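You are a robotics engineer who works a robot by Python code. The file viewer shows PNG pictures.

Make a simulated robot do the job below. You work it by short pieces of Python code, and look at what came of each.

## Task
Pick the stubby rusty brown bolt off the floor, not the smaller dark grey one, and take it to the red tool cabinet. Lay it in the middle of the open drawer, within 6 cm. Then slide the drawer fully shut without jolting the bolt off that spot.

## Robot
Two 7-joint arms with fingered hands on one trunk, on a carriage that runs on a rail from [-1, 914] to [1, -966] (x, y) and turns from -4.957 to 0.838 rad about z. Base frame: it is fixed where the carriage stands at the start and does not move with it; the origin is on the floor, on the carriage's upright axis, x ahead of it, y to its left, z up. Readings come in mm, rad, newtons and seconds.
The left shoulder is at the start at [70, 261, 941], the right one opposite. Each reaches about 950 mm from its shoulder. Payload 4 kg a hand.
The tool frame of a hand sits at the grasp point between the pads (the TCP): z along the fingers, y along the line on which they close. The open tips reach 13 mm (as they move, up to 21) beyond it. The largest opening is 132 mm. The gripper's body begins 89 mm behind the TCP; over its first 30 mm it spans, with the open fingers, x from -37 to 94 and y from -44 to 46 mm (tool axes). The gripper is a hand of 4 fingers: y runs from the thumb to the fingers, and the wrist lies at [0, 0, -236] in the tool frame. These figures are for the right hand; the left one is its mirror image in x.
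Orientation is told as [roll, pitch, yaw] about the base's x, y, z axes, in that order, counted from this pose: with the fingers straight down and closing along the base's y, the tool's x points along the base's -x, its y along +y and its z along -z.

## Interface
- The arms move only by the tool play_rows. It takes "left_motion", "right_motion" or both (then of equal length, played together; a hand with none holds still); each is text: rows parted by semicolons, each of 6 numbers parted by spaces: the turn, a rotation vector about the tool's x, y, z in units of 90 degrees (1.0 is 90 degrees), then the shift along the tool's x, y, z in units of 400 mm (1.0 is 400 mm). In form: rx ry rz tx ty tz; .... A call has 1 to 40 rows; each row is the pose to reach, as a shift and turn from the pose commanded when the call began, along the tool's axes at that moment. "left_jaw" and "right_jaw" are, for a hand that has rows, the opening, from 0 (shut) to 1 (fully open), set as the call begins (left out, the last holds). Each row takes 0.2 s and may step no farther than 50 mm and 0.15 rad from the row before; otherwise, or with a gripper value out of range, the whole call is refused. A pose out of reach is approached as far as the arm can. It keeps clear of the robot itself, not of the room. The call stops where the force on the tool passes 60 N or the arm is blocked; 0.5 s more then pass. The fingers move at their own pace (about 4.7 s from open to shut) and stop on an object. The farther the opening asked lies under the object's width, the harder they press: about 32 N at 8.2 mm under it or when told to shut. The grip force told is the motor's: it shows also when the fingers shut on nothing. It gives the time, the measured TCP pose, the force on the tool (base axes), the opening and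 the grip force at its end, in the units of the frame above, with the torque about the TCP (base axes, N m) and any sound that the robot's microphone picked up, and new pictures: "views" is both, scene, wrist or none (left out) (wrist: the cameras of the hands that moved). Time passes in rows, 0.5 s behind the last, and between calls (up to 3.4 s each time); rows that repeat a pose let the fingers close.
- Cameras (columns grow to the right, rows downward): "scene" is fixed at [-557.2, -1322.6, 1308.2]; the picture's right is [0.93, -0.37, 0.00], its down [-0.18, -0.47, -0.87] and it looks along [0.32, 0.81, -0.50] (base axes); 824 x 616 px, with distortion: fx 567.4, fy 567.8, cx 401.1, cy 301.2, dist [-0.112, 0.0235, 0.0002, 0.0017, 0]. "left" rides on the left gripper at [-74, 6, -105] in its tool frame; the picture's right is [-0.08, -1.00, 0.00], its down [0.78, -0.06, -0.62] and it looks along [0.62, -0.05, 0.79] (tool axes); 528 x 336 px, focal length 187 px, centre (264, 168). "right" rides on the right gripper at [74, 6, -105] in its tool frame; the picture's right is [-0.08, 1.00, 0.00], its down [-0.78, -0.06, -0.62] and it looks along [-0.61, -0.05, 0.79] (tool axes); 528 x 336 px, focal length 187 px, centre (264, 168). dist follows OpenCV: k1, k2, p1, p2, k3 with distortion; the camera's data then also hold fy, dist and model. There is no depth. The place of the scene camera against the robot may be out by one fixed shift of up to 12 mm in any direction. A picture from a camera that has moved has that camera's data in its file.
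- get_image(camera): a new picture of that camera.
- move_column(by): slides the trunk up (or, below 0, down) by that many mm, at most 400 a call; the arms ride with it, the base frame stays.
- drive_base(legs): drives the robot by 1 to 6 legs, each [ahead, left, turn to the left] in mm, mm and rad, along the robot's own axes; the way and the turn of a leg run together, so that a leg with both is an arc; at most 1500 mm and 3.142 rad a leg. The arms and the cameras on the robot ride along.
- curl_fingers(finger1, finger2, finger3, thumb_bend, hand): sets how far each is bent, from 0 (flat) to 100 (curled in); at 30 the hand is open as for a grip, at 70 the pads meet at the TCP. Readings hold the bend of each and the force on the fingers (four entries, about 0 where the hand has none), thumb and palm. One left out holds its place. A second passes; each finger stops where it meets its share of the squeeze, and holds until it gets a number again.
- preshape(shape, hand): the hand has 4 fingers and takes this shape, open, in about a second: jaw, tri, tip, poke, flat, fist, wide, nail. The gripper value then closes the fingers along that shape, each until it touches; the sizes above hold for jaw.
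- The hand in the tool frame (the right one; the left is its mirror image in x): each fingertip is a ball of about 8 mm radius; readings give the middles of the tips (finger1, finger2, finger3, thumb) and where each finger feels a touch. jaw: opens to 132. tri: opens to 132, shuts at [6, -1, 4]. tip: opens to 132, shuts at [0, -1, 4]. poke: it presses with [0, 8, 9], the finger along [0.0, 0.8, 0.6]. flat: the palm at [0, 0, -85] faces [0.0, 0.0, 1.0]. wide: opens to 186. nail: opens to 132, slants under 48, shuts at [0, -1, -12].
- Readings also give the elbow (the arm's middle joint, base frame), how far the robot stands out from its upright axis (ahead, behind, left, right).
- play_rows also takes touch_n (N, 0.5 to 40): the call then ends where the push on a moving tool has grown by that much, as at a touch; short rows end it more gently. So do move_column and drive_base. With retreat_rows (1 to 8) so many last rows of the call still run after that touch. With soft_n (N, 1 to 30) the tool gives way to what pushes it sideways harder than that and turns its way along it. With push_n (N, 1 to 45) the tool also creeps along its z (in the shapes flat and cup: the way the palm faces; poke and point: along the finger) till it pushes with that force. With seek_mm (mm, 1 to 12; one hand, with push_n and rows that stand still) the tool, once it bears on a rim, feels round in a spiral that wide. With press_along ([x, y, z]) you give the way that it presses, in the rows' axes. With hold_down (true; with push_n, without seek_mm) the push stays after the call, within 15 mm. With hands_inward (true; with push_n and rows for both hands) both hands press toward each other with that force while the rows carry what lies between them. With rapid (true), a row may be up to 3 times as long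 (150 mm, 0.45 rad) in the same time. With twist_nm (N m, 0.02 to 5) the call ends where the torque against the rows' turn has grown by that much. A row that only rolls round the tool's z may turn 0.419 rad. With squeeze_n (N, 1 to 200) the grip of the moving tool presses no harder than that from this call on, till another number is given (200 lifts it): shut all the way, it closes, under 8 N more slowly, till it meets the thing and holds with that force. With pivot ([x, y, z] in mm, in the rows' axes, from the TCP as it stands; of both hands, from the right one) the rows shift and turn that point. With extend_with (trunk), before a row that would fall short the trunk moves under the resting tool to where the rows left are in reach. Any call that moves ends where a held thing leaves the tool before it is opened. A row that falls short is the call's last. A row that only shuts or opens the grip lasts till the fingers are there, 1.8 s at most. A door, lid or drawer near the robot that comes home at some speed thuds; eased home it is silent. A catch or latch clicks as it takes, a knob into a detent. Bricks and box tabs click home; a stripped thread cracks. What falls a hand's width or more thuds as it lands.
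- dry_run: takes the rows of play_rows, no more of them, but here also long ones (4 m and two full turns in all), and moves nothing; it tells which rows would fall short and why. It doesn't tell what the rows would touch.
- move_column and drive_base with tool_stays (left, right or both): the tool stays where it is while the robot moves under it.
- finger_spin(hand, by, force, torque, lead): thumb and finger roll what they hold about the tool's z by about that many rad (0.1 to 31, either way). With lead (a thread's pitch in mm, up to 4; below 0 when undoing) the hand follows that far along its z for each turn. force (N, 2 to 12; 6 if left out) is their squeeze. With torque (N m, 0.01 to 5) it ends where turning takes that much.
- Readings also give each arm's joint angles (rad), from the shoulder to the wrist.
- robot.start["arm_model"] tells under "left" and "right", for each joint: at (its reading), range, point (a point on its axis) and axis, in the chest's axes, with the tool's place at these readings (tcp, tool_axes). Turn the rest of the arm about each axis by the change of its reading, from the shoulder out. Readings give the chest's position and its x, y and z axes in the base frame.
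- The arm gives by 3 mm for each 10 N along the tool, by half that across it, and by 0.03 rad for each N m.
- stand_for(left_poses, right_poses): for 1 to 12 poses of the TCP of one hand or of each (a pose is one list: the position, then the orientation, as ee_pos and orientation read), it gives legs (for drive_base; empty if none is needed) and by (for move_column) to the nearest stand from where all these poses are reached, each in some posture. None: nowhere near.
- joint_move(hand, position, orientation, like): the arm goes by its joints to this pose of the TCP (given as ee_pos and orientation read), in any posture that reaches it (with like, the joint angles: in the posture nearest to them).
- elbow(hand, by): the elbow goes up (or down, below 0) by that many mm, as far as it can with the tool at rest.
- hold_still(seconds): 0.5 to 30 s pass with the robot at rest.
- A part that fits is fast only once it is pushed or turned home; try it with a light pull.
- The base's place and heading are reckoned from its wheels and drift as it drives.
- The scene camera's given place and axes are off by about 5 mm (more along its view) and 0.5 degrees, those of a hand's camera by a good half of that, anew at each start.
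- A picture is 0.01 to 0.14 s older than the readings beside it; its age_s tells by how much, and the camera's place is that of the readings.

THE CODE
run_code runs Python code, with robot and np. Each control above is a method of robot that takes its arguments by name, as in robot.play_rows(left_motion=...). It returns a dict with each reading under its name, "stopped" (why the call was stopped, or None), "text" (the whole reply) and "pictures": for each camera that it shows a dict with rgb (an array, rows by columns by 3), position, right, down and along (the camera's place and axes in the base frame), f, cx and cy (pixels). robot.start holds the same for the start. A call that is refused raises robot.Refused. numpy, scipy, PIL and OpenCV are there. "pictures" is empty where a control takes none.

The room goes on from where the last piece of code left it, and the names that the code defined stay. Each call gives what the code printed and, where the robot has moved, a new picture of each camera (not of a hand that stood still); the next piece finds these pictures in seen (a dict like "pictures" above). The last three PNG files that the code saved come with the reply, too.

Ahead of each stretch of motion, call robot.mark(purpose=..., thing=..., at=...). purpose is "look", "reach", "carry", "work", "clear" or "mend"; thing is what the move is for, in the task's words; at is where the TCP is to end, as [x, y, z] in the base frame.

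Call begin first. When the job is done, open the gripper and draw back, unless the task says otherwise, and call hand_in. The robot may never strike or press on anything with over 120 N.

Request:
begin()

```text
The code runs in /workdir/runs/start0.
time: 0.0
left_ee_pos: [669.7, -24.0, 927.2]
left_orientation: [-0.001, 0.0, 0.0]
left_force: [0.8, -0.4, 0.3]
left_wrist_torque: [0.03, 0.02, -0.04]
left_gripper_width: 132.1
left_finger_force: 0.0
left_shape: jaw
left_bend: [30.0, 30.0, 30.0, 30.0]
left_finger forces: [0.1, 0.0, 0.0, 0.0, 0.0, 0.1]
left_fingertips: [[-22.6, 73.8, 5.2], [-0.5, 73.8, 5.2], [23.3, 73.8, 5.0], [-0.4, -76.3, 4.5]]
left_joint angles: [1.775, -0.161, -1.121, 0.806, 1.428, -2.011, 2.552]
left_elbow: [424.8, 172.9, 1026.5]
right_ee_pos: [398.2, -434.9, 819.2]
right_orientation: [0.001, 0.002, 0.0]
right_force: [-0.2, -1.0, 0.9]
right_wrist_torque: [0.02, 0.0, 0.03]
right_gripper_width: 131.7
right_finger_force: 0.1
right_shape: jaw
right_bend: [30.0, 30.0, 30.0, 30.0]
right_finger forces: [0.0, 0.1, 0.0, 0.1, 0.0, 0.1]
right_fingertips: [[23.0, 74.6, 5.1], [0.5, 73.8, 5.5], [-23.2, 74.1, 4.7], [0.1, -74.9, 3.2]]
right_joint angles: [1.016, 1.363, -0.595, 1.962, -1.506, 2.011, 2.131]
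right_elbow: [164.0, -621.9, 913.0]
trunk travel left (down, up): [-418.0, 522.0]
robot x, y, heading: [0.6, -1.6, -0.002]
stands out: [770.0, 218.0, 1124.0, 1176.0]
chest position: [-0.6, 0.7, 941.3]
chest axes: [[1.0, 0.0, 0.0], [0.0, 1.0, 0.0], [0.0, 0.0, 1.0]]
at 0 s; pictures: scene, right, left
```

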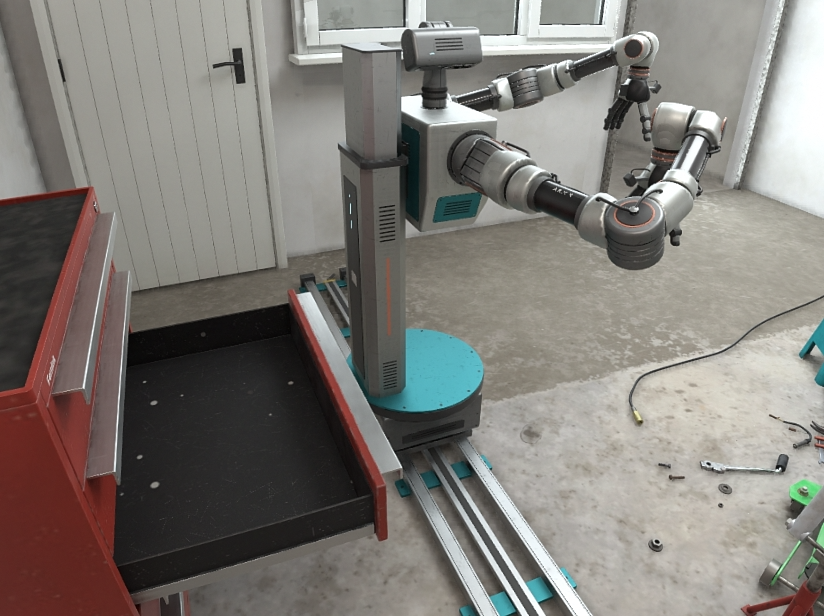

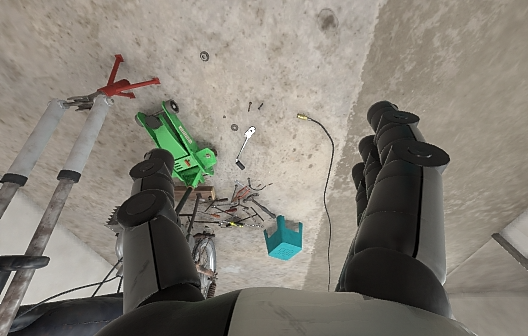

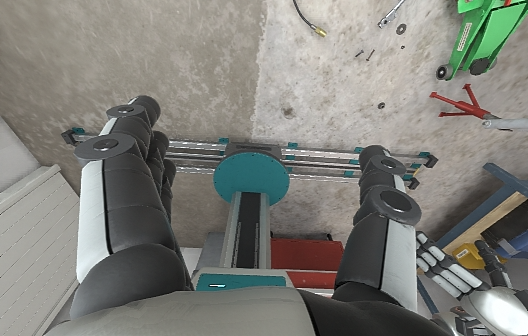

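```python
import cv2, json
from PIL import Image
S=robot.start
print(S.keys())
for k,v in S['pictures'].items():
    print(k,{a:b for a,b in v.items() if a!='rgb'})
print(S['arm_model'])
def crop(p,x0,y0,x1,y1,s,name):
    im=Image.fromarray(p['rgb'] if isinstance(p,dict) else p).crop((x0,y0,x1,y1)).resize(((x1-x0)*s,(y1-y0)*s),Image.BICUBIC); im.save(name)
P=S['pictures']
crop(P['scene'],620,420,780,560,6,'a.png')
crop(P['right'],210,70,310,170,8,'b.png')
crop(P['left'],320,10,420,110,8,'c.png')
```

```text
dict_keys(['stopped', 'text', 'time', 'left_ee_pos', 'left_orientation', 'left_force', 'left_wrist_torque', 'left_gripper_width', 'left_finger_force', 'left_shape', 'left_bend', 'left_finger forces', 'left_fingertips', 'left_joint angles', 'left_elbow', 'right_ee_pos', 'right_orientation', 'right_force', 'right_wrist_torque', 'right_gripper_width', 'right_finger_force', 'right_shape', 'right_bend', 'right_finger forces', 'right_fingertips', 'right_joint angles', 'right_elbow', 'trunk travel left (down, up)', 'robot x, y, heading', 'stands out', 'chest position', 'chest axes', 'pictures', 'arm_model'])
scene {'position': array([ -557.2, -1322.6,  1308.2]), 'right': array([ 0.9306, -0.3661,  0.    ]), 'down': array([-0.1831, -0.4656, -0.8658]), 'along': array([ 0.3169,  0.8057, -0.5003]), 'f': 567.4, 'cx': 401.1, 'cy': 301.2, 'fy': 567.8, 'dist': array([-0.112 ,  0.0235,  0.0002,  0.0017,  0.    ]), 'model': 'radial', 'age_s': 0.121}
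right {'position': array([ 325.3, -430.9,  924.4]), 'right': array([ 7.80e-02,  9.97e-01, -4.00e-04]), 'down': array([ 0.7842, -0.061 ,  0.6174]), 'along': array([ 0.6156, -0.0485, -0.7866]), 'f': 187.2, 'cx': 264.0, 'cy': 168.0, 'age_s': 0.11}
left {'position': array([ 743.2,  -18.6, 1032.8]), 'right': array([ 7.700e-02, -9.971e-01, -2.000e-04]), 'down': array([-0.7834, -0.0606,  0.6185]), 'along': array([-0.6166, -0.0474, -0.7858]), 'f': 187.2, 'cx': 264.0, 'cy': 168.0, 'age_s': 0.12}
{'left': {'at': [1.7757, -0.16127, -1.1212, 0.80547, 1.4275, -2.0101, 2.55202], 'range': [[-1.15192, 2.96706], [-0.40143, 2.56563], [-2.56563, 2.56563], [0.03491, 2.51327], [-2.86234, 2.86234], [-2.00713, 2.00713], [-3.00197, 3.00197]], 'point': [[70.0, 187.9, 0.0], [70.0, 261.0, 0.0], [178.0, 243.1, 22.5], [422.9, 173.3, 87.2], [502.9, 109.5, 128.1], [669.9, -23.5, 223.5], [669.9, -23.5, 168.5]], 'axis': [[0.0, -1.0, 0.0], [-0.2035, 0.0, 0.9791], [-0.9664, 0.1606, -0.2008], [0.1149, -0.4289, -0.896], [-0.5036, 0.7523, -0.4248], [-0.8311, -0.5562, 0.0003], [0.0006, -0.0003, 1.0]], 'slides': [False, False, False, False, False, False, False], 'tcp': [669.8, -23.5, -12.8], 'tool_axes': [[-1.0, -0.0003, 0.0006], [-0.0003, 1.0, 0.0003], [-0.0006, 0.0003, -1.0]]}, 'right': {'at': [1.01613, 1.3631, -0.59481, 1.96262, -1.50657, 2.00992, 2.13035], 'range': [[-1.15192, 2.96706], [-0.40143, 2.56563], [-2.56563, 2.56563], [0.03491, 2.51327], [-2.86234, 2.86234], [-2.00713, 2.00713], [-3.00197, 3.00197]], 'point': [[70.0, -187.9, 0.0], [70.0, -261.0, 0.0], [89.6, -370.4, -12.1], [163.6, -622.0, -27.5], [260.6, -598.2, 19.3], [398.5, -435.3, 114.8], [398.5, -435.3, 59.8]], 'axis': [[0.0, -1.0, 0.0], [-0.5267, 0.0, -0.8501], [0.1753, -0.9785, -0.1086], [-0.3937, -0.1708, 0.9032], [0.767, 0.4805, 0.4252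], [-0.5308, 0.8475, 0.0], [0.0001, 0.0, -1.0]], 'slides': [False, False, False, False, False, False, False], 'tcp': [398.5, -435.3, -121.5], 'tool_axes': [[-1.0, 0.0, -0.0001], [0.0, 1.0, 0.0], [0.0001, 0.0, -1.0]]}}
at 0 s; pictures: a.png, b.png, c.png
```

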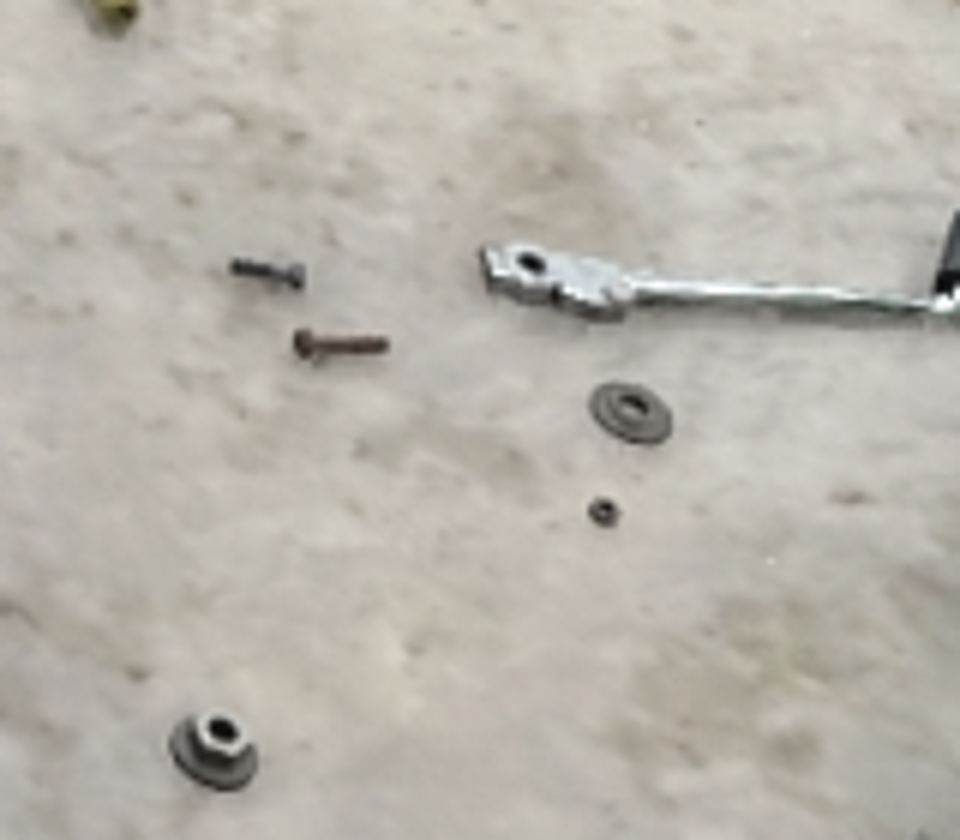

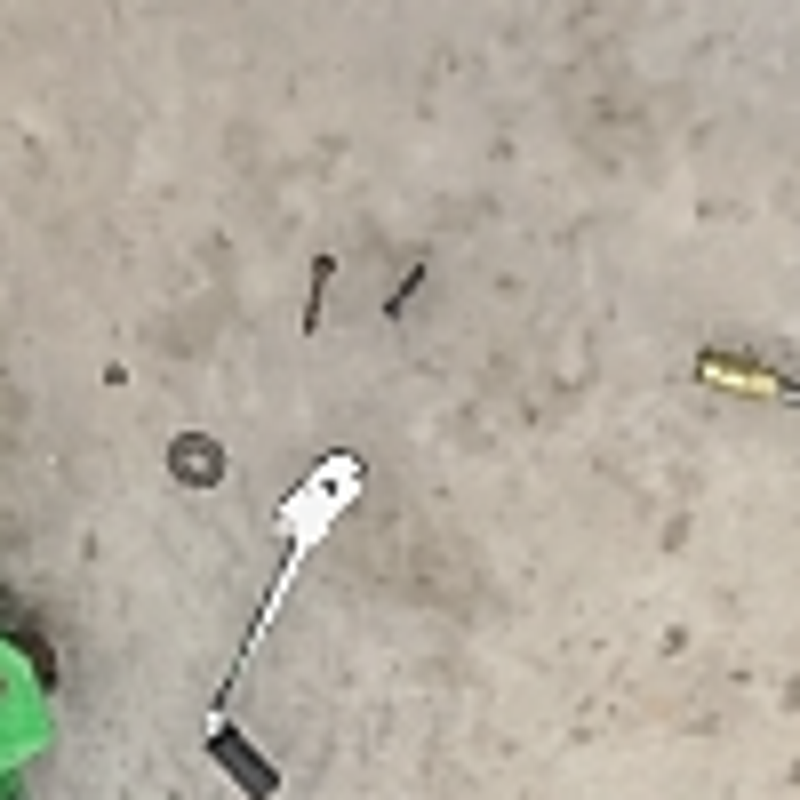

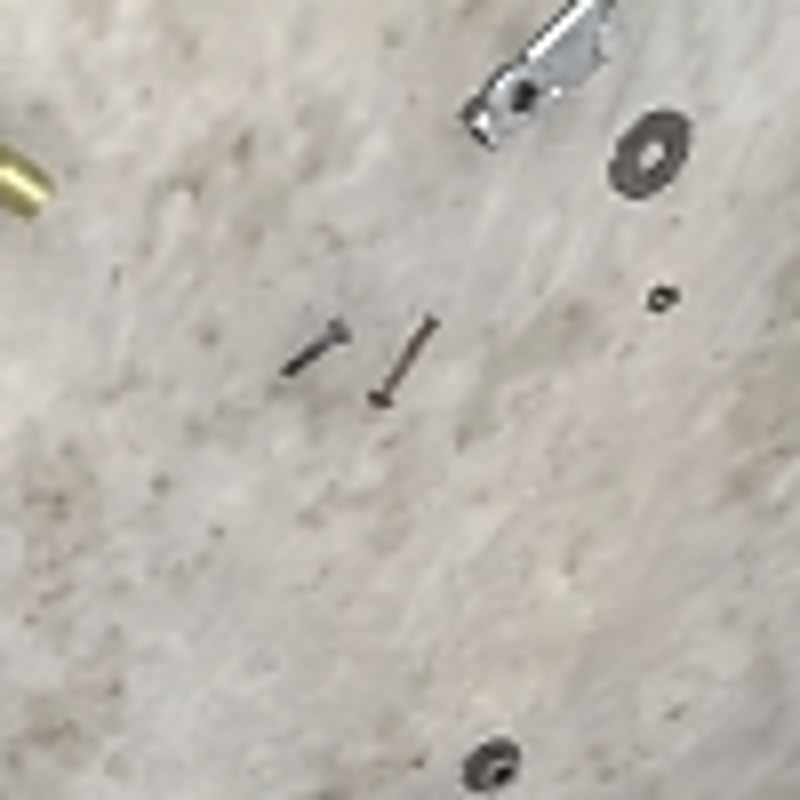

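```python
def ray(p,u,v):
    if 'dist' in p:
        K=np.array([[p['f'],0,p['cx']],[0,p['fy'],p['cy']],[0,0,1]])
        x,y=cv2.undistortPointsIter(np.array([[[u,v]]],float),K,np.array(p['dist']),None,None,(3,100,1e-9))[0,0]
    else:
        x,y=(u-p['cx'])/p['f'],(v-p['cy'])/p['f']
    d=x*np.array(p['right'])+y*np.array(p['down'])+np.array(p['along'])
    return np.array(p['position'],float),d/np.linalg.norm(d)
def onz(p,u,v,z):
    o,d=ray(p,u,v); return o+d*(z-o[2])/d[2]
def proj(p,X):
    X=np.array(X,float)-p['position']
    c=np.array([X@p['right'],X@p['down'],X@p['along']])
    if 'dist' in p:
        K=np.array([[p['f'],0,p['cx']],[0,p['fy'],p['cy']],[0,0,1]])
        return cv2.projectPoints(c[None],np.zeros(3),np.zeros(3),K,np.array(p['dist']))[0][0,0]
    return np.array([p['cx']+p['f']*c[0]/c[2],p['cy']+p['f']*c[1]/c[2]])
def tri(obs):
    A=np.zeros((3,3));b=np.zeros(3);R=[]
    for p,u,v in obs:
        o,d=ray(p,u,v);M=np.eye(3)-np.outer(d,d);A+=M;b+=M@o;R.append((o,M))
    X=np.linalg.solve(A,b);return X,[round(float(np.linalg.norm(M@(X-o))),1) for o,M in R]
np.set_printoptions(precision=3,suppress=True)
head=[(P['scene'],620+303/6-.5,420+344/6-.5),(P['right'],210+323/8-.5,70+264/8-.5),(P['left'],320+380/8-.5,10+400/8-.5)]
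tip=[(P['scene'],620+388/6-.5,420+345/6-.5),(P['right'],210+308/8-.5,70+333/8-.5),(P['left'],320+434/8-.5,10+316/8-.5)]
for o in (head,tip):
    print([onz(*a,5) for a in o],tri(o))
gh=[(P['scene'],620+297/6-.5,420+276/6-.5),(P['right'],210+391/8-.5,70+310/8-.5),(P['left'],320+340/8-.5,10+333/8-.5)]
gt=[(P['scene'],620+231/6-.5,420+266/6-.5),(P['right'],210+423/8-.5,70+265/8-.5),(P['left'],320+283/8-.5,10+375/8-.5)]
for o in (gh,gt):
    print([onz(*a,5) for a in o],tri(o))
crop(P['scene'],0,160,420,616,3,'a.png')
crop(P['scene'],724,380,824,616,5,'b.png')
crop(P['left'],180,190,400,320,5,'c.png')
```

```text
[array([ 640.007, -522.456,    5.   ]), array([ 632.803, -524.789,    5.   ]), array([ 635.264, -522.351,    5.   ])] (array([ 635.014, -523.696,    6.514]), [2.7, 2.8, 1.9])
[array([ 680.449, -541.044,    5.   ]), array([ 675.147, -539.608,    5.   ]), array([ 679.163, -535.904,    5.   ])] (array([ 678.952, -539.389,    2.284]), [3.2, 2.7, 1.9])
[array([ 671.409, -484.715,    5.   ]), array([ 664.55 , -486.035,    5.   ]), array([ 666.743, -484.729,    5.   ])] (array([ 666.627, -485.63 ,    6.412]), [2.7, 2.5, 1.4])
[array([ 644.033, -465.003,    5.   ]), array([ 638.18 , -463.789,    5.   ]), array([ 643.429, -459.467,    5.   ])] (array([ 642.676, -463.074,    1.727]), [3.4, 3.3, 2.1])
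at 0 s; pictures: a.png, b.png, c.png
```

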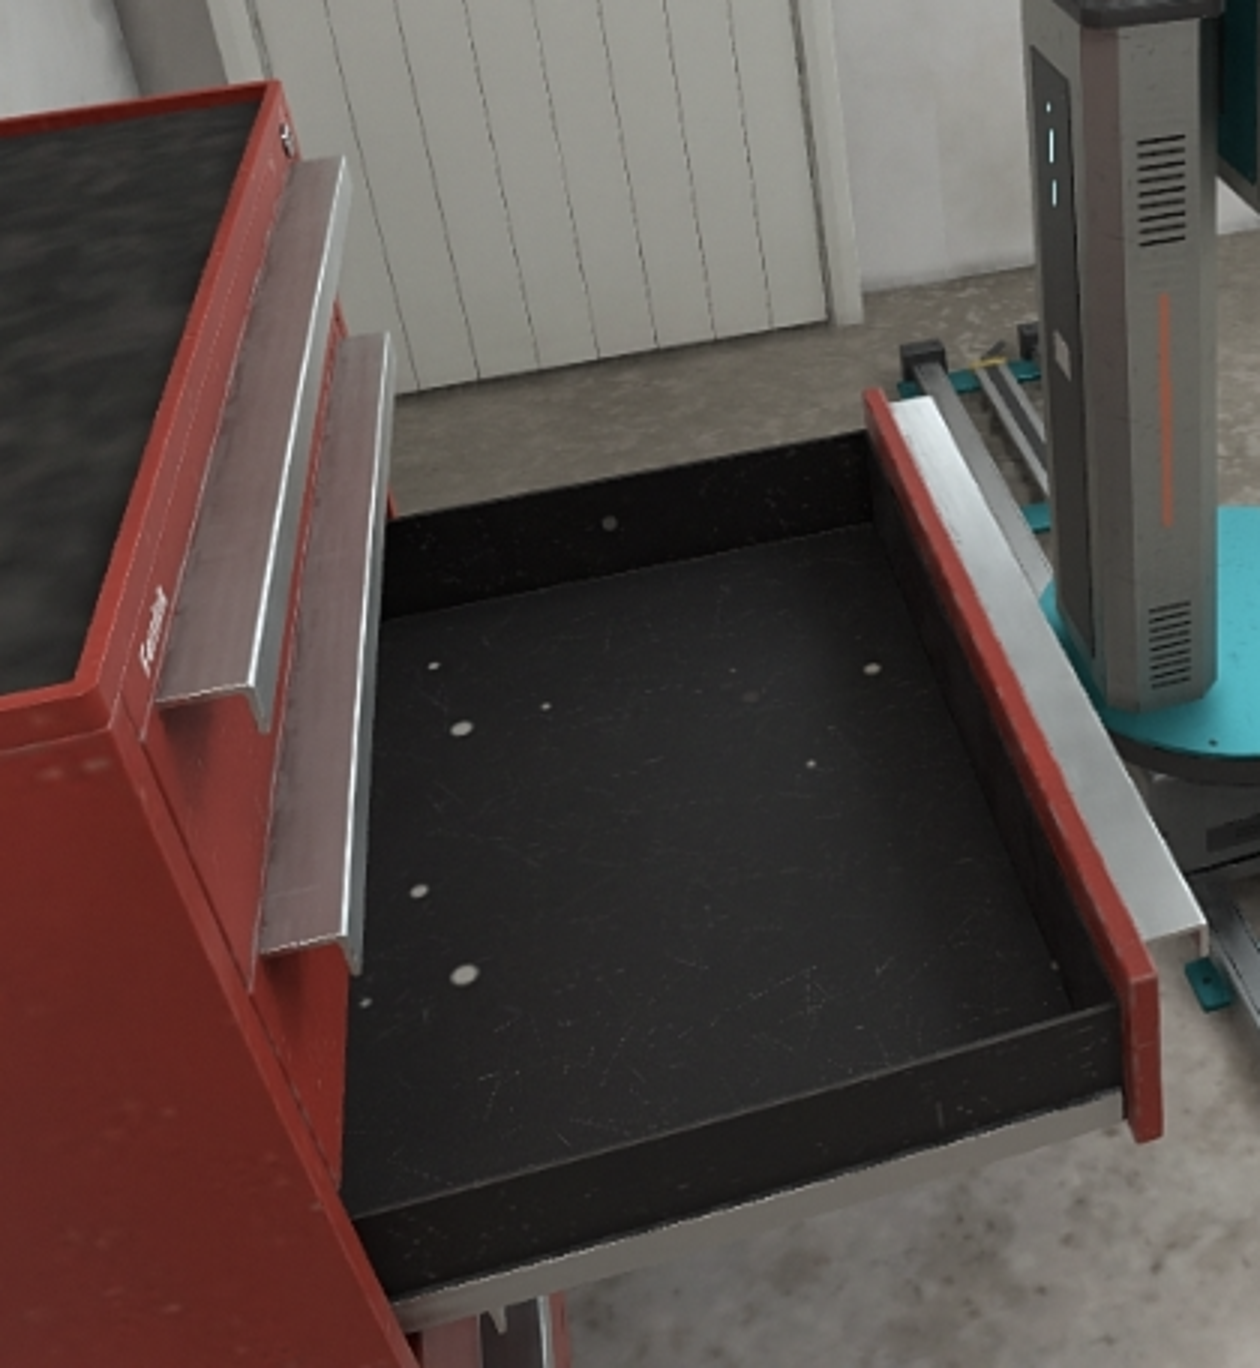

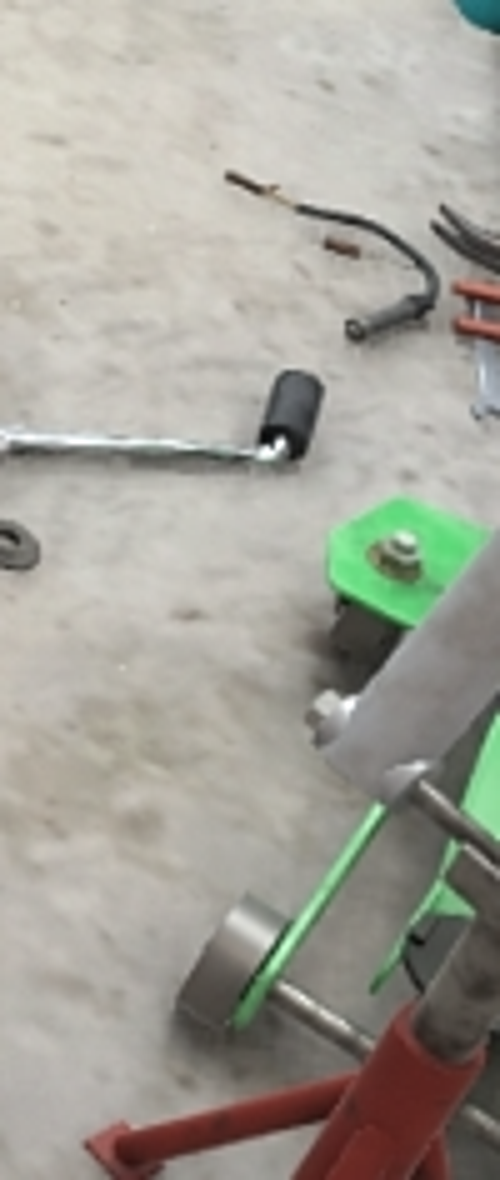

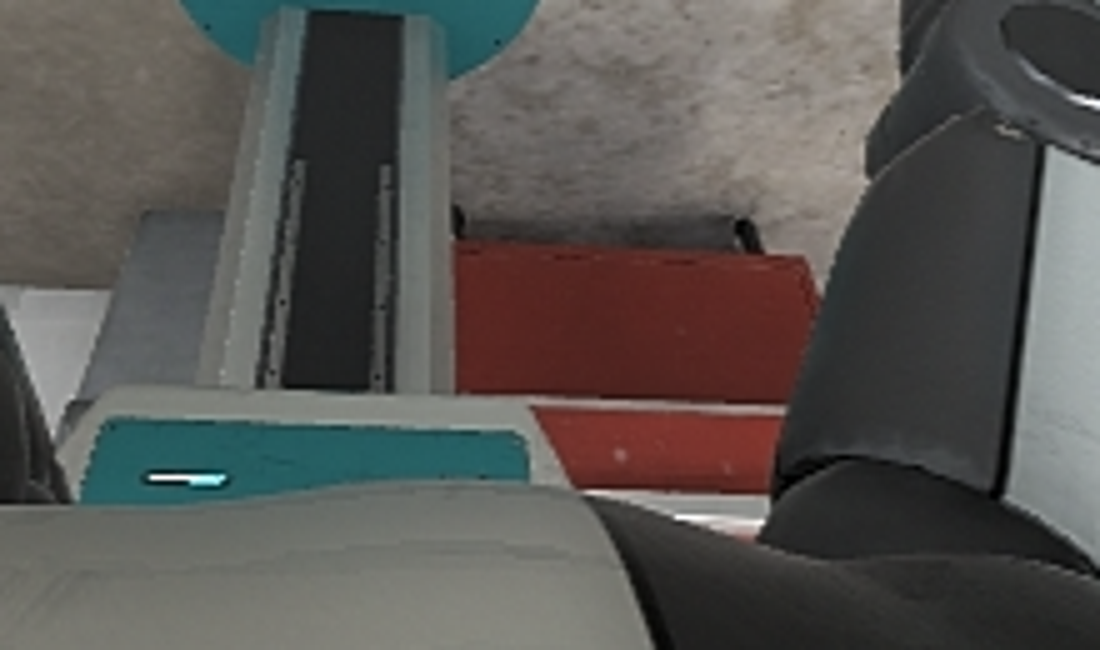

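```python
sc=P['scene']
def c3(x,y): return (x/3-.5,160+y/3-.5)
pts={'front_top_far_in':c3(864,392),'front_top_far_out':c3(884,389),'front_top_near_in':c3(1133,982),'front_top_near_out':c3(1158,975),'front_bot_near_out':c3(1162,1136),
'handle_far_out':c3(932,397),'handle_near_out':c3(1206,922),'handle_far_in':c3(890,402),'handle_near_in':c3(1146,941),
'wall_far_top_front':c3(866,430),'wall_far_top_back':c3(392,518),'wall_near_top_front':c3(1115,1003),'wall_near_top_back':c3(355,1220),
'floor_far_front':c3(872,522),'floor_far_back':c3(382,620),'floor_near_front_vis':c3(1073,1010),
'cab_top_far':c3(278,80),'cab_top_near':c3(100,690)}
for z in (600,700):
    print(z)
    for k,(u,v) in pts.items(): print('  ',k,onz(sc,u,v,z))
L=P['left']
for (x,y) in [(535,406),(780,417),(570,487),(770,492),(455,242),(805,257),(455,394),(780,403)]:
    o,d=ray(L,180+x/5-.5,190+y/5-.5)
    print((x,y),[ (o+d*(X-o[0])/d[0]) for X in (-300,-350,-400,-700)])
crop(P['left'],260,230,360,310,10,'c.png')
```

```text
600
   front_top_far_in [-362.172  -20.848  600.   ]
   front_top_far_out [-344.776  -21.949  600.   ]
   front_top_near_in [-362.438 -721.976  600.   ]
   front_top_near_out [-348.266 -722.225  600.   ]
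   front_bot_near_out [-382.093 -819.615  600.   ]
   handle_far_out [-309.121  -51.383  600.   ]
   handle_near_out [-310.108 -695.847  600.   ]
   handle_far_in [-344.87  -46.71  600.  ]
   handle_near_in [-345.989 -696.96   600.   ]
   wall_far_top_front [-373.909  -86.445  600.   ]
   wall_far_top_back [-751.737  -84.389  600.   ]
   wall_near_top_front [-376.145 -732.157  600.   ]
   wall_near_top_back [-759.767 -734.725  600.   ]
   floor_far_front [-398.185 -226.359  600.   ]
   floor_far_back [-755.396 -225.198  600.   ]
   floor_near_front_vis [-398.341 -728.697  600.   ]
   cab_top_far [-942.65  1157.219  600.   ]
   cab_top_near [-944.417 -241.572  600.   ]
700
   front_top_far_in [-389.711 -204.66   700.   ]
   front_top_far_out [-374.771 -205.605  700.   ]
   front_top_near_in [-389.939 -806.786  700.   ]
   front_top_near_out [-377.768 -807.     700.   ]
   front_bot_near_out [-406.819 -890.638  700.   ]
   handle_far_out [-344.15  -230.883  700.   ]
   handle_near_out [-344.998 -784.346  700.   ]
   handle_far_in [-374.852 -226.87   700.   ]
   handle_near_in [-375.813 -785.302  700.   ]
   wall_far_top_front [-399.79  -260.994  700.   ]
   wall_far_top_back [-724.268 -259.229  700.   ]
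   wall_near_top_front [-401.71 -815.53  700.  ]
   wall_near_top_back [-731.164 -817.734  700.   ]
   floor_far_front [-420.638 -381.151  700.   ]
   floor_far_back [-727.41  -380.154  700.   ]
   floor_near_front_vis [-420.772 -812.558  700.   ]
   cab_top_far [-888.224  807.061  700.   ]
   cab_top_near [-889.741 -394.217  700.   ]
(535, 406) [array([-300.   , -220.264,  583.677]), array([-350.   , -229.929,  562.151]), array([-400.   , -239.595,  540.625]), array([-700.   , -297.589,  411.468])]
(780, 417) [array([-300.   , -488.461,  586.222]), array([-350.   , -510.981,  564.818]), array([-400.   , -533.502,  543.413]), array([-700.   , -668.623,  414.988])]
(570, 487) [array([-300.   , -248.643,  660.792]), array([-350.   , -259.669,  642.962]), array([-400.   , -270.695,  625.131]), array([-700.   , -336.85 ,  518.151])]
(770, 492) [array([-300.   , -455.493,  659.726]), array([-350.   , -476.433,  641.844]), array([-400.   , -497.373,  623.963]), array([-700.   , -623.013,  516.676])]
(455, 242) [array([-300.   , -139.038,  394.228]), array([-350.   , -144.81 ,  363.622]), array([-400.   , -150.583,  333.016]), array([-700.   , -185.218,  149.377])]
(805, 257) [array([-300.   , -579.298,  394.108]), array([-350.   , -606.172,  363.496]), array([-400.   , -633.046,  332.884]), array([-700.   , -794.289,  149.211])]
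(455, 394) [array([-300.   , -134.147,  574.188]), array([-350.   , -139.685,  552.207]), array([-400.   , -145.223,  530.226]), array([-700.   , -178.451,  398.339])]
(780, 403) [array([-300.   , -492.956,  571.55 ]), array([-350.   , -515.692,  549.443]), array([-400.   , -538.428,  527.336]), array([-700.   , -674.841,  394.691])]
at 0 s; pictures: c.png
```

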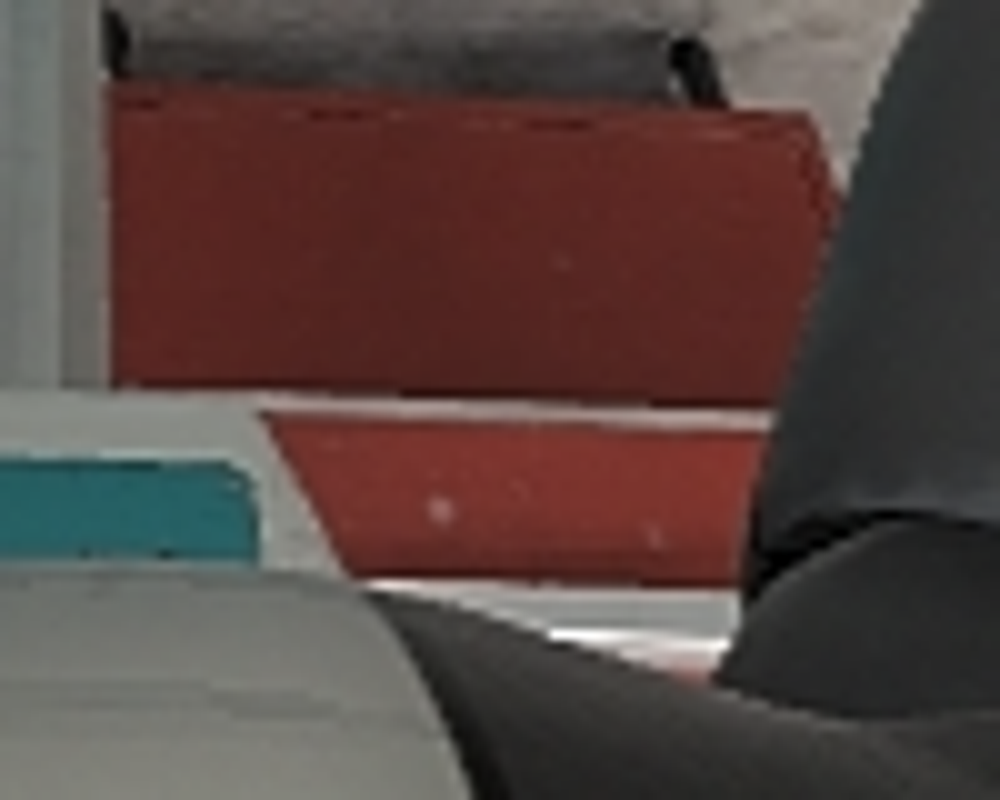

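```python
def planeline(a,b):
    o,d1=ray(sc,*pts[a]);_,d2=ray(sc,*pts[b]);return o,np.cross(d1,d2)
o,n=planeline('handle_far_out','handle_near_out')
for (x,y) in [(600,632),(700,636)]:
    ol,dl=ray(L,260+x/10-.5,230+y/10-.5); X=ol+dl*((o-ol)@n)/(dl@n); print('handle edge',X)
zh=X[2]
def onax(p,uv,ax,val):
    o,d=ray(p,*uv); return o+d*(val-o[ax])/d[ax]
hi=onz(sc,*pts['handle_near_in'],zh);print('handle in',hi,onz(sc,*pts['handle_far_in'],zh),onz(sc,*pts['handle_far_out'],zh),onz(sc,*pts['handle_near_out'],zh))
for k in ['front_top_far_out','front_top_near_out','front_bot_near_out']: print(k,onax(sc,pts[k],0,hi[0]))
xin=hi[0]-14
for k in ['wall_far_top_front','wall_near_top_front','floor_far_front','floor_near_front_vis']: print(k,onax(sc,pts[k],0,xin))
for y in (-800,-820):
    for k in ['cab_top_near']: print(k,onax(sc,pts[k],1,y))
    print('cab edge',onax(sc,c3(415,1360),1,y),onax(sc,c3(130,730),1,y))
print('handles',onax(sc,c3(255,685),1,hi[1]),onax(sc,c3(155,703),1,hi[1]),onax(sc,c3(350,935),1,hi[1]),onax(sc,c3(260,953),1,hi[1]))
yaw=np.arctan2(-15.7,44)
print(yaw)
print(robot.stand_for(right_poses=[[655,-531,-3,0,0,yaw],[655,-531,120,0,0,yaw]]))
print(robot.stand_for(right_poses=[[-560,-480,600,0,0,-np.pi],[-560,-480,760,0,0,-np.pi]]))
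# obstacles
print('stand foot',tri([(P['right'],159,80),(P['left'],431,95),(sc,724+125/5,380+1150/5)]))
print('stand top/fork',tri([(P['right'],103,92),(P['left'],482,114)]))
crop(P['right'],0,30,264,336,4,'a.png');crop(P['left'],364,0,528,336,4,'b.png')
```

```text
handle edge [-334.536 -388.963  671.639]
handle edge [-334.757 -441.555  672.043]
handle in [-367.475 -760.604  672.043] [-366.469 -176.502  672.043] [-334.357 -180.699  672.043] [-335.244 -759.604  672.043]
front_top_far_out [-367.475 -160.931  675.675]
front_top_near_out [-367.475 -777.423  665.111]
front_bot_near_out [-367.475 -777.624  540.877]
wall_far_top_front [-381.475 -137.471  629.233]
wall_near_top_front [-381.475 -749.539  620.848]
floor_far_front [-381.475 -111.162  525.58 ]
floor_near_front_vis [-381.475 -665.641  524.809]
cab_top_near [-744.392 -800.     965.836]
cab edge [-739.619 -800.     573.686] [-740.43  -800.     947.704]
cab_top_near [-737.228 -820.     978.938]
cab edge [-732.638 -820.     601.796] [-733.418 -820.     961.5  ]
handles [-707.944 -760.604  928.791] [-742.66  -760.604  929.86 ] [-707.275 -760.604  800.336] [-742.045 -760.604  801.926]
-0.34273596346682106
{'stopped': None, 'text': 'legs: [[0.1, -224.4, 0.0], [0.0, 0.0, 0.524]]\nby: -400.0', 'legs': [[0.1, -224.4, 0.0], [0.0, 0.0, 0.524]], 'by': -400.0, 'pictures': {}}
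{'stopped': None, 'text': 'legs: [[0.0, 0.0, -0.524]]\nby: 0.0', 'legs': [[0.0, 0.0, -0.524]], 'by': 0.0, 'pictures': {}}
stand foot (array([ 503.112, -936.747,   -0.488]), [7.8, 3.7, 9.4])
stand top/fork (array([  484.831, -1042.217,   204.453]), [0.4, 0.4])
at 0 s; pictures: scene, a.png, b.png
```

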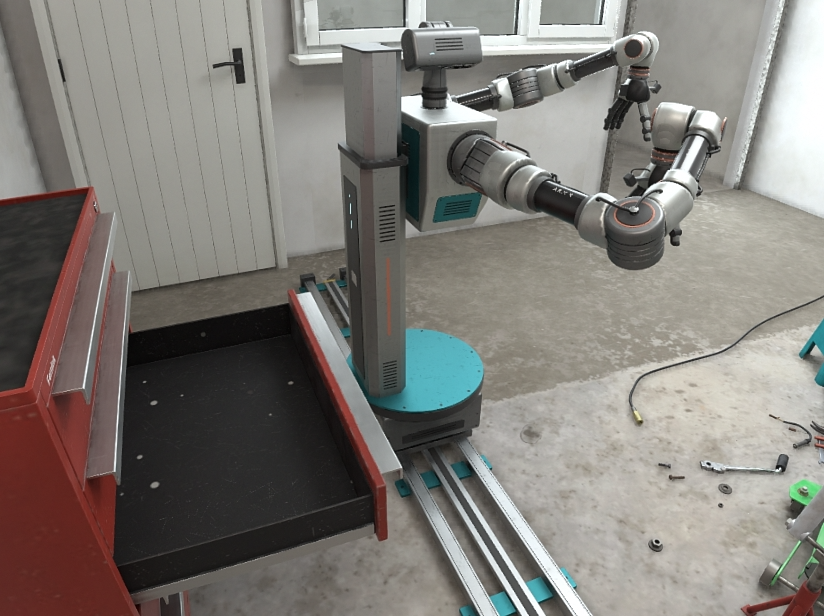

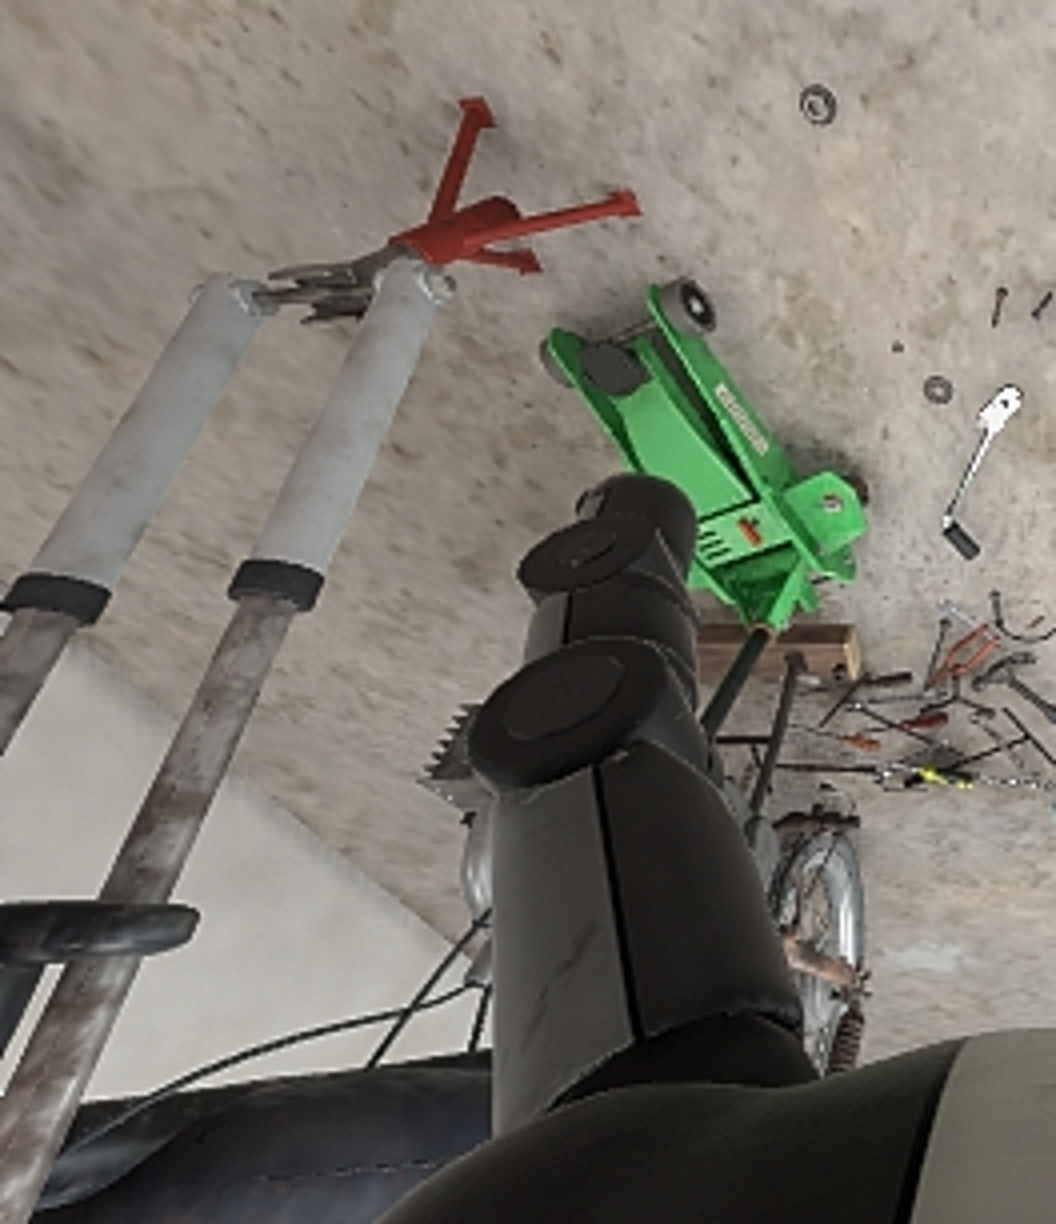

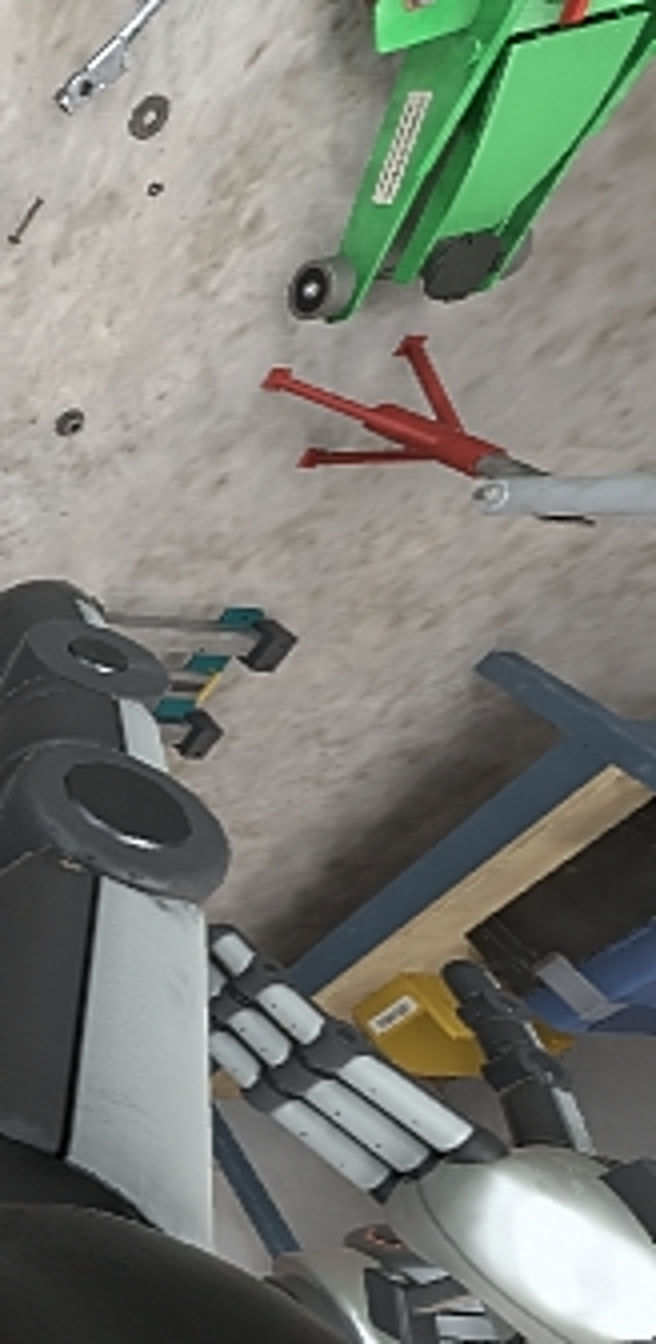

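```python
R_=P['right']
nut,e=tri([(sc,789,522),(R_,110,102),(L,486.5,123.7)]);print(nut,e)
def pl(p,a,b):
    o,d1=ray(p,*a);_,d2=ray(p,*b);n=np.cross(d1,d2);return o,n/np.linalg.norm(n)
o2,n2=pl(L,(490,123.5),(527,123.5)); o3,n3=pl(sc,(724+385/5,380+745/5),(724+500/5,380+610/5))
for uv in [(102,101),(69,176),(35,256),(8,310)]:
    o,d=ray(R_,*uv); print(uv,o+d*((o2-o)@n2)/(d@n2),o+d*((o3-o)@n3)/(d@n3))
print('rear wheel',onz(R_,205,236,0),'block',onz(R_,195,187,0),'bench foot',onz(L,364+485/4,660/4,0))
from scipy.spatial.transform import Rotation as Rot, Slerp
from scipy.optimize import least_squares
AM=S['arm_model']
def fk(q,side='right'):
    m=AM[side];Rm=np.eye(3);t=np.zeros(3);pts_=[]
    for i in range(7):
        p=np.array(m['point'][i]);a=np.array(m['axis'][i]);a=a/np.linalg.norm(a)
        pts_.append(Rm@p+t)
        Ri=Rot.from_rotvec(a*(q[i]-m['at'][i])).as_matrix()
        t=t+Rm@(p-Ri@p);Rm=Rm@Ri
    return Rm@np.array(m['tcp'])+t,Rm@np.array(m['tool_axes']).T,pts_
R0=np.diag([-1.,1,-1])
def ori(rpy): return Rot.from_euler('xyz',rpy).as_matrix()@R0
def rpy(Rm): return Rot.from_matrix(Rm@R0.T).as_euler('xyz')
def ik(pos,Rm,base,q0,side='right',w=3):
    y,h,zc=base;Rb=Rot.from_euler('z',h).as_matrix();c=np.array([0,y,zc])
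    pl_=Rb.T@(np.array(pos)-c);Rl=Rb.T@Rm
    lo,hi=np.array(AM[side]['range']).T
    q0=np.clip(q0,lo+1e-3,hi-1e-3)
    def f(q):
        p,R,_=fk(q,side);return np.r_[p-pl_,300*Rot.from_matrix(R.T@Rl).as_rotvec(),w*(q-q0)]
    s=least_squares(f,q0,bounds=(lo,hi));p,R,pp=fk(s.x,side)
    return s.x,round(float(np.linalg.norm(s.fun[:6])),1),Rb@pp[3]+c,Rb@pp[5]+c
for yb in (-150,-200,-250):
    q=np.array(AM['right']['at'])
    a=np.array([398,-435+yb,419.]);b=np.array([655,-531,0.])
    for t in np.linspace(0,1,8):
        q,e,el,wr=ik(a+(b-a)*t,ori([0,0,yaw*t]),(yb,0,541),q)
    print(yb,q,e,el,wr)
```

```text
[ 487.619 -931.35   332.393] [1.0, 0.7, 1.6]
(102, 101) [ 485.678 -964.307  320.367] [ 483.548 -957.224  328.388]
(69, 176) [ 596.567 -951.423  561.446] [ 599.873 -957.768  557.022]
(35, 256) [ 673.841 -939.421  729.947] [ 686.354 -957.678  722.966]
(8, 310) [ 712.589 -942.54   812.918] [ 725.125 -959.101  809.31 ]
rear wheel [ 1765.451 -1063.741     0.   ] block [1176.459 -970.089    0.   ] bench foot [   77.494 -1607.986     0.   ]
-150 [ 0.888  0.518 -0.876  0.657 -2.164  1.29   1.929] 0.1 [ 343.062 -574.718  344.86 ] [ 654.959 -530.995  236.323]
-200 [ 0.883  0.472 -0.898  0.722 -2.195  1.313  2.037] 0.0 [ 347.441 -608.744  338.428] [ 654.968 -531.002  236.32 ]
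-250 [ 0.887  0.412 -0.92   0.753 -2.226  1.33   2.128] 0.0 [ 354.434 -637.357  333.711] [ 654.971 -531.006  236.319]
at 0 s; pictures: none, as the robot has not moved
```

```python
def show(r,keys=('time','stopped','right_ee_pos','right_orientation','right_force','right_gripper_width','right_finger_force','right_finger forces','right_fingertips','right_joint angles','right_elbow','left_ee_pos','robot x, y, heading','chest position')):
    global last
    last=r
    for k in keys: print(k,r.get(k))
    for k in r:
        if k not in S and k not in keys: print('  +',k,r[k])
def mkrows(poses,start=None):
    p0,Ra=start if start else (np.array(last['right_ee_pos']),ori(last['right_orientation']))
    out=[]
    for p,Rm in poses:
        rv=Rot.from_matrix(Ra.T@Rm).as_rotvec()/(np.pi/2);t=Ra.T@(np.array(p)-p0)/400
        out.append(' '.join('%.5f'%x for x in np.r_[rv,t]))
    return '; '.join(out)
def ease(n,a=0.25):
    t=(np.arange(n)+.5)/n;v=np.minimum(1,np.minimum(t,1-t)/a);s=np.cumsum(v);return s/s[-1]
def path(p1,R1,n,ctrl=(),start=None,a=0.25):
    p0,Ra=start if start else (np.array(last['right_ee_pos']),ori(last['right_orientation']))
    rv=Rot.from_matrix(Ra.T@R1).as_rotvec();out=[]
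    for s in ease(n,a):
        C=[np.array(c,float) for c in (p0,*ctrl,p1)]
        while len(C)>1: C=[C[i]*(1-s)+C[i+1]*s for i in range(len(C)-1)]
        out.append((C[0],Ra@Rot.from_rotvec(rv*s).as_matrix()))
    return out
robot.mark(purpose='reach',thing='rusty brown bolt',at=[653,-530,4])
r=robot.drive_base(legs=[[0,-200,0]]);show(r)
if not r['stopped']:
    r=robot.move_column(by=-400);show(r)
    r=robot.preshape(shape='nail',hand='right');show(r)
    rows=mkrows(path([652,-530,65],ori([0,0,yaw]),14,ctrl=[[630,-540,260]]))
    print(robot.dry_run(right_motion=rows)['text'])
```

```text
time 2.0
stopped None
right_ee_pos [399.6, -637.4, 819.2]
right_orientation [0.001, 0.002, 0.002]
right_force [-0.6, -0.4, 0.2]
right_gripper_width 131.7
right_finger_force 0.1
right_finger forces [0.1, 0.0, 0.1, 0.1, 0.0, 0.1]
right_fingertips [[23.0, 74.6, 5.1], [0.5, 73.8, 5.5], [-23.2, 74.1, 4.7], [0.1, -74.9, 3.2]]
right_joint angles [1.016, 1.363, -0.595, 1.963, -1.506, 2.011, 2.131]
right_elbow [164.0, -821.4, 913.7]
left_ee_pos [670.6, -224.6, 928.1]
robot x, y, heading [0.2, -203.0, 0.002]
chest position [1.0, -202.3, 939.8]
time 7.7
stopped None
right_ee_pos [399.5, -637.5, 419.6]
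right_orientation [0.001, 0.002, 0.002]
right_force [-0.1, 0.3, 0.0]
right_gripper_width 131.7
right_finger_force 0.0
right_finger forces [0.0, 0.1, 0.0, 0.0, 0.0, 0.0]
right_fingertips [[23.0, 74.6, 5.1], [0.5, 73.8, 5.5], [-23.2, 74.1, 4.7], [0.1, -74.9, 3.2]]
right_joint angles [1.019, 1.363, -0.597, 1.962, -1.506, 2.011, 2.131]
right_elbow [168.5, -825.4, 512.1]
left_ee_pos [670.1, -225.1, 528.1]
robot x, y, heading [0.2, -203.4, 0.002]
chest position [0.3, -201.6, 540.8]
time 8.6
stopped None
right_ee_pos [399.5, -637.5, 419.4]
right_orientation [0.001, 0.002, 0.002]
right_force [0.7, -0.7, -0.4]
right_gripper_width 131.8
right_finger_force 0.1
right_finger forces [0.1, 0.0, 0.0, 0.1, 0.0, 0.0]
right_fingertips [[23.2, 99.9, -9.6], [0.5, 73.8, 5.5], [-22.9, 100.6, -9.8], [0.3, -75.5, 3.6]]
right_joint angles [1.019, 1.363, -0.597, 1.962, -1.506, 2.011, 2.131]
right_elbow [168.5, -825.4, 512.1]
left_ee_pos [670.1, -225.0, 527.8]
robot x, y, heading [0.2, -203.4, 0.002]
chest position [0.3, -201.6, 540.7]
every row is in reach
right fingertips at the last pose, as now bent (base frame): [[664.0, -428.0, 75.0], [677.0, -460.0, 60.0], [708.0, -443.0, 75.0], [627.0, -601.0, 61.0]]
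at 9 s; pictures: scene, right, left
```

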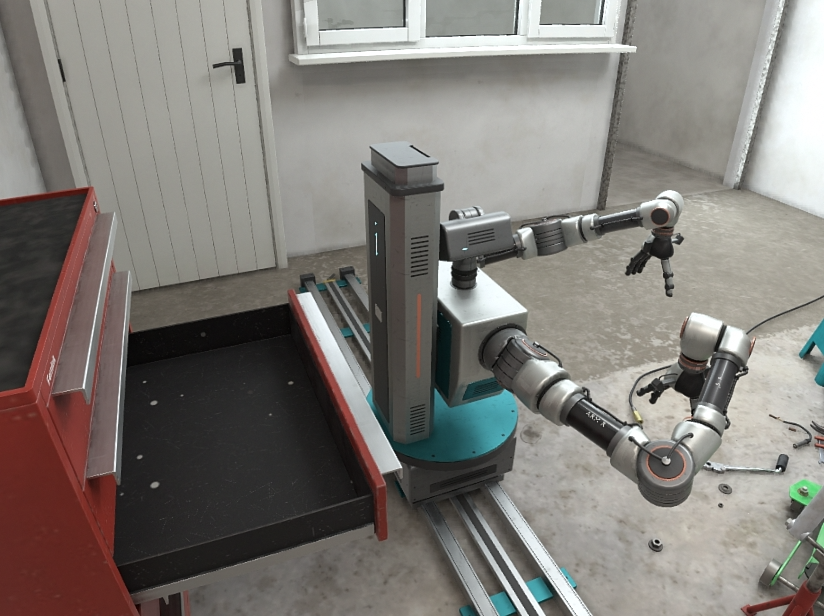

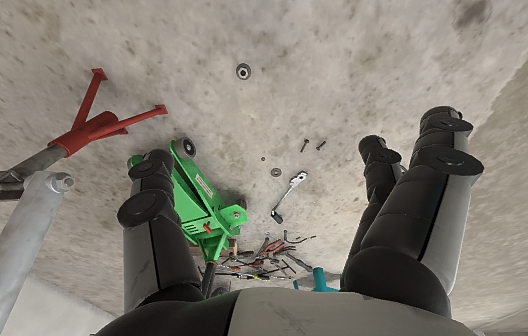

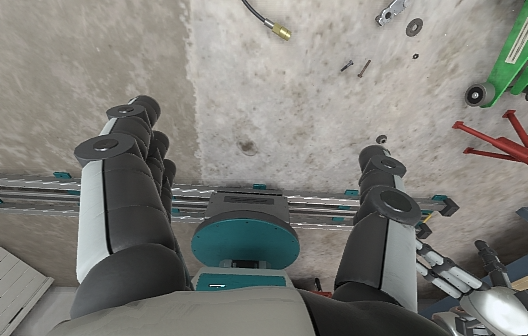

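```python
P1=dict(seen)
rows=mkrows(path([652,-530,60],ori([0,0,yaw]),16,ctrl=[[630,-540,260]]))
r=robot.play_rows(right_motion=rows,right_jaw=0.2,views='both');show(r)
P2=r['pictures'];print(r['text'])
crop(P2['right'],204,90,324,210,8,'a.png')
```

```text
time 12.2
stopped None
right_ee_pos [652.1, -529.1, 61.4]
right_orientation [-0.003, -0.004, -0.342]
right_force [-0.5, -0.4, -0.6]
right_gripper_width 26.9
right_finger_force 0.0
right_finger forces [0.0, 0.0, 0.0, 0.0, 0.0, 0.1]
right_fingertips [[23.0, 102.4, -11.9], [-0.2, 21.4, -11.6], [-22.9, 102.8, -11.4], [-0.4, -23.1, -12.5]]
right_joint angles [0.977, 0.585, -1.07, 0.92, -2.051, 1.386, 2.169]
right_elbow [349.3, -642.9, 367.5]
left_ee_pos [670.1, -225.1, 527.6]
robot x, y, heading [0.2, -203.4, 0.002]
chest position [0.3, -201.6, 540.9]
  + right joints allow a turn about the tool's z of [0.873, -5.236]
time: 12.2
left_ee_pos: [670.1, -225.1, 527.6]
left_orientation: [-0.001, 0.0, 0.002]
left_force: [-0.1, 0.9, -0.6]
left_wrist_torque: [0.01, -0.02, -0.02]
left_gripper_width: 132.1
left_finger_force: 0.1
left_shape: jaw
left_bend: [30.0, 30.0, 30.0, 30.0]
left_finger forces: [0.1, 0.0, 0.0, 0.0, 0.1, 0.1]
left_fingertips: [[-22.6, 73.8, 5.2], [-0.5, 73.8, 5.2], [23.3, 73.8, 5.0], [-0.4, -76.3, 4.5]]
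left_joint angles: [1.775, -0.164, -1.117, 0.803, 1.422, -2.012, 2.55]
left_elbow: [425.1, -30.8, 626.5]
right_ee_pos: [652.1, -529.1, 61.4]
right_orientation: [-0.003, -0.004, -0.342]
right_force: [-0.5, -0.4, -0.6]
right_wrist_torque: [0.0, -0.01, 0.02]
right_gripper_width: 26.9
right_finger_force: 0.0
right_shape: nail
right_bend: [2.0, 67.0, 2.0, 50.0]
right_finger forces: [0.0, 0.0, 0.0, 0.0, 0.0, 0.1]
right_fingertips: [[23.0, 102.4, -11.9], [-0.2, 21.4, -11.6], [-22.9, 102.8, -11.4], [-0.4, -23.1, -12.5]]
right_joint angles: [0.977, 0.585, -1.07, 0.92, -2.051, 1.386, 2.169]
right_elbow: [349.3, -642.9, 367.5]
right joints allow a turn about the tool's z of: [0.873, -5.236]
trunk travel left (down, up): [-18.0, 922.0]
robot x, y, heading: [0.2, -203.4, 0.002]
stands out: [770.0, 218.0, 1327.0, 974.0]
chest position: [0.3, -201.6, 540.9]
chest axes: [[1.0, 0.0014, 0.0], [-0.0014, 1.0, 0.0], [0.0, 0.0, 1.0]]
at 12 s; pictures: scene, right, a.png
```

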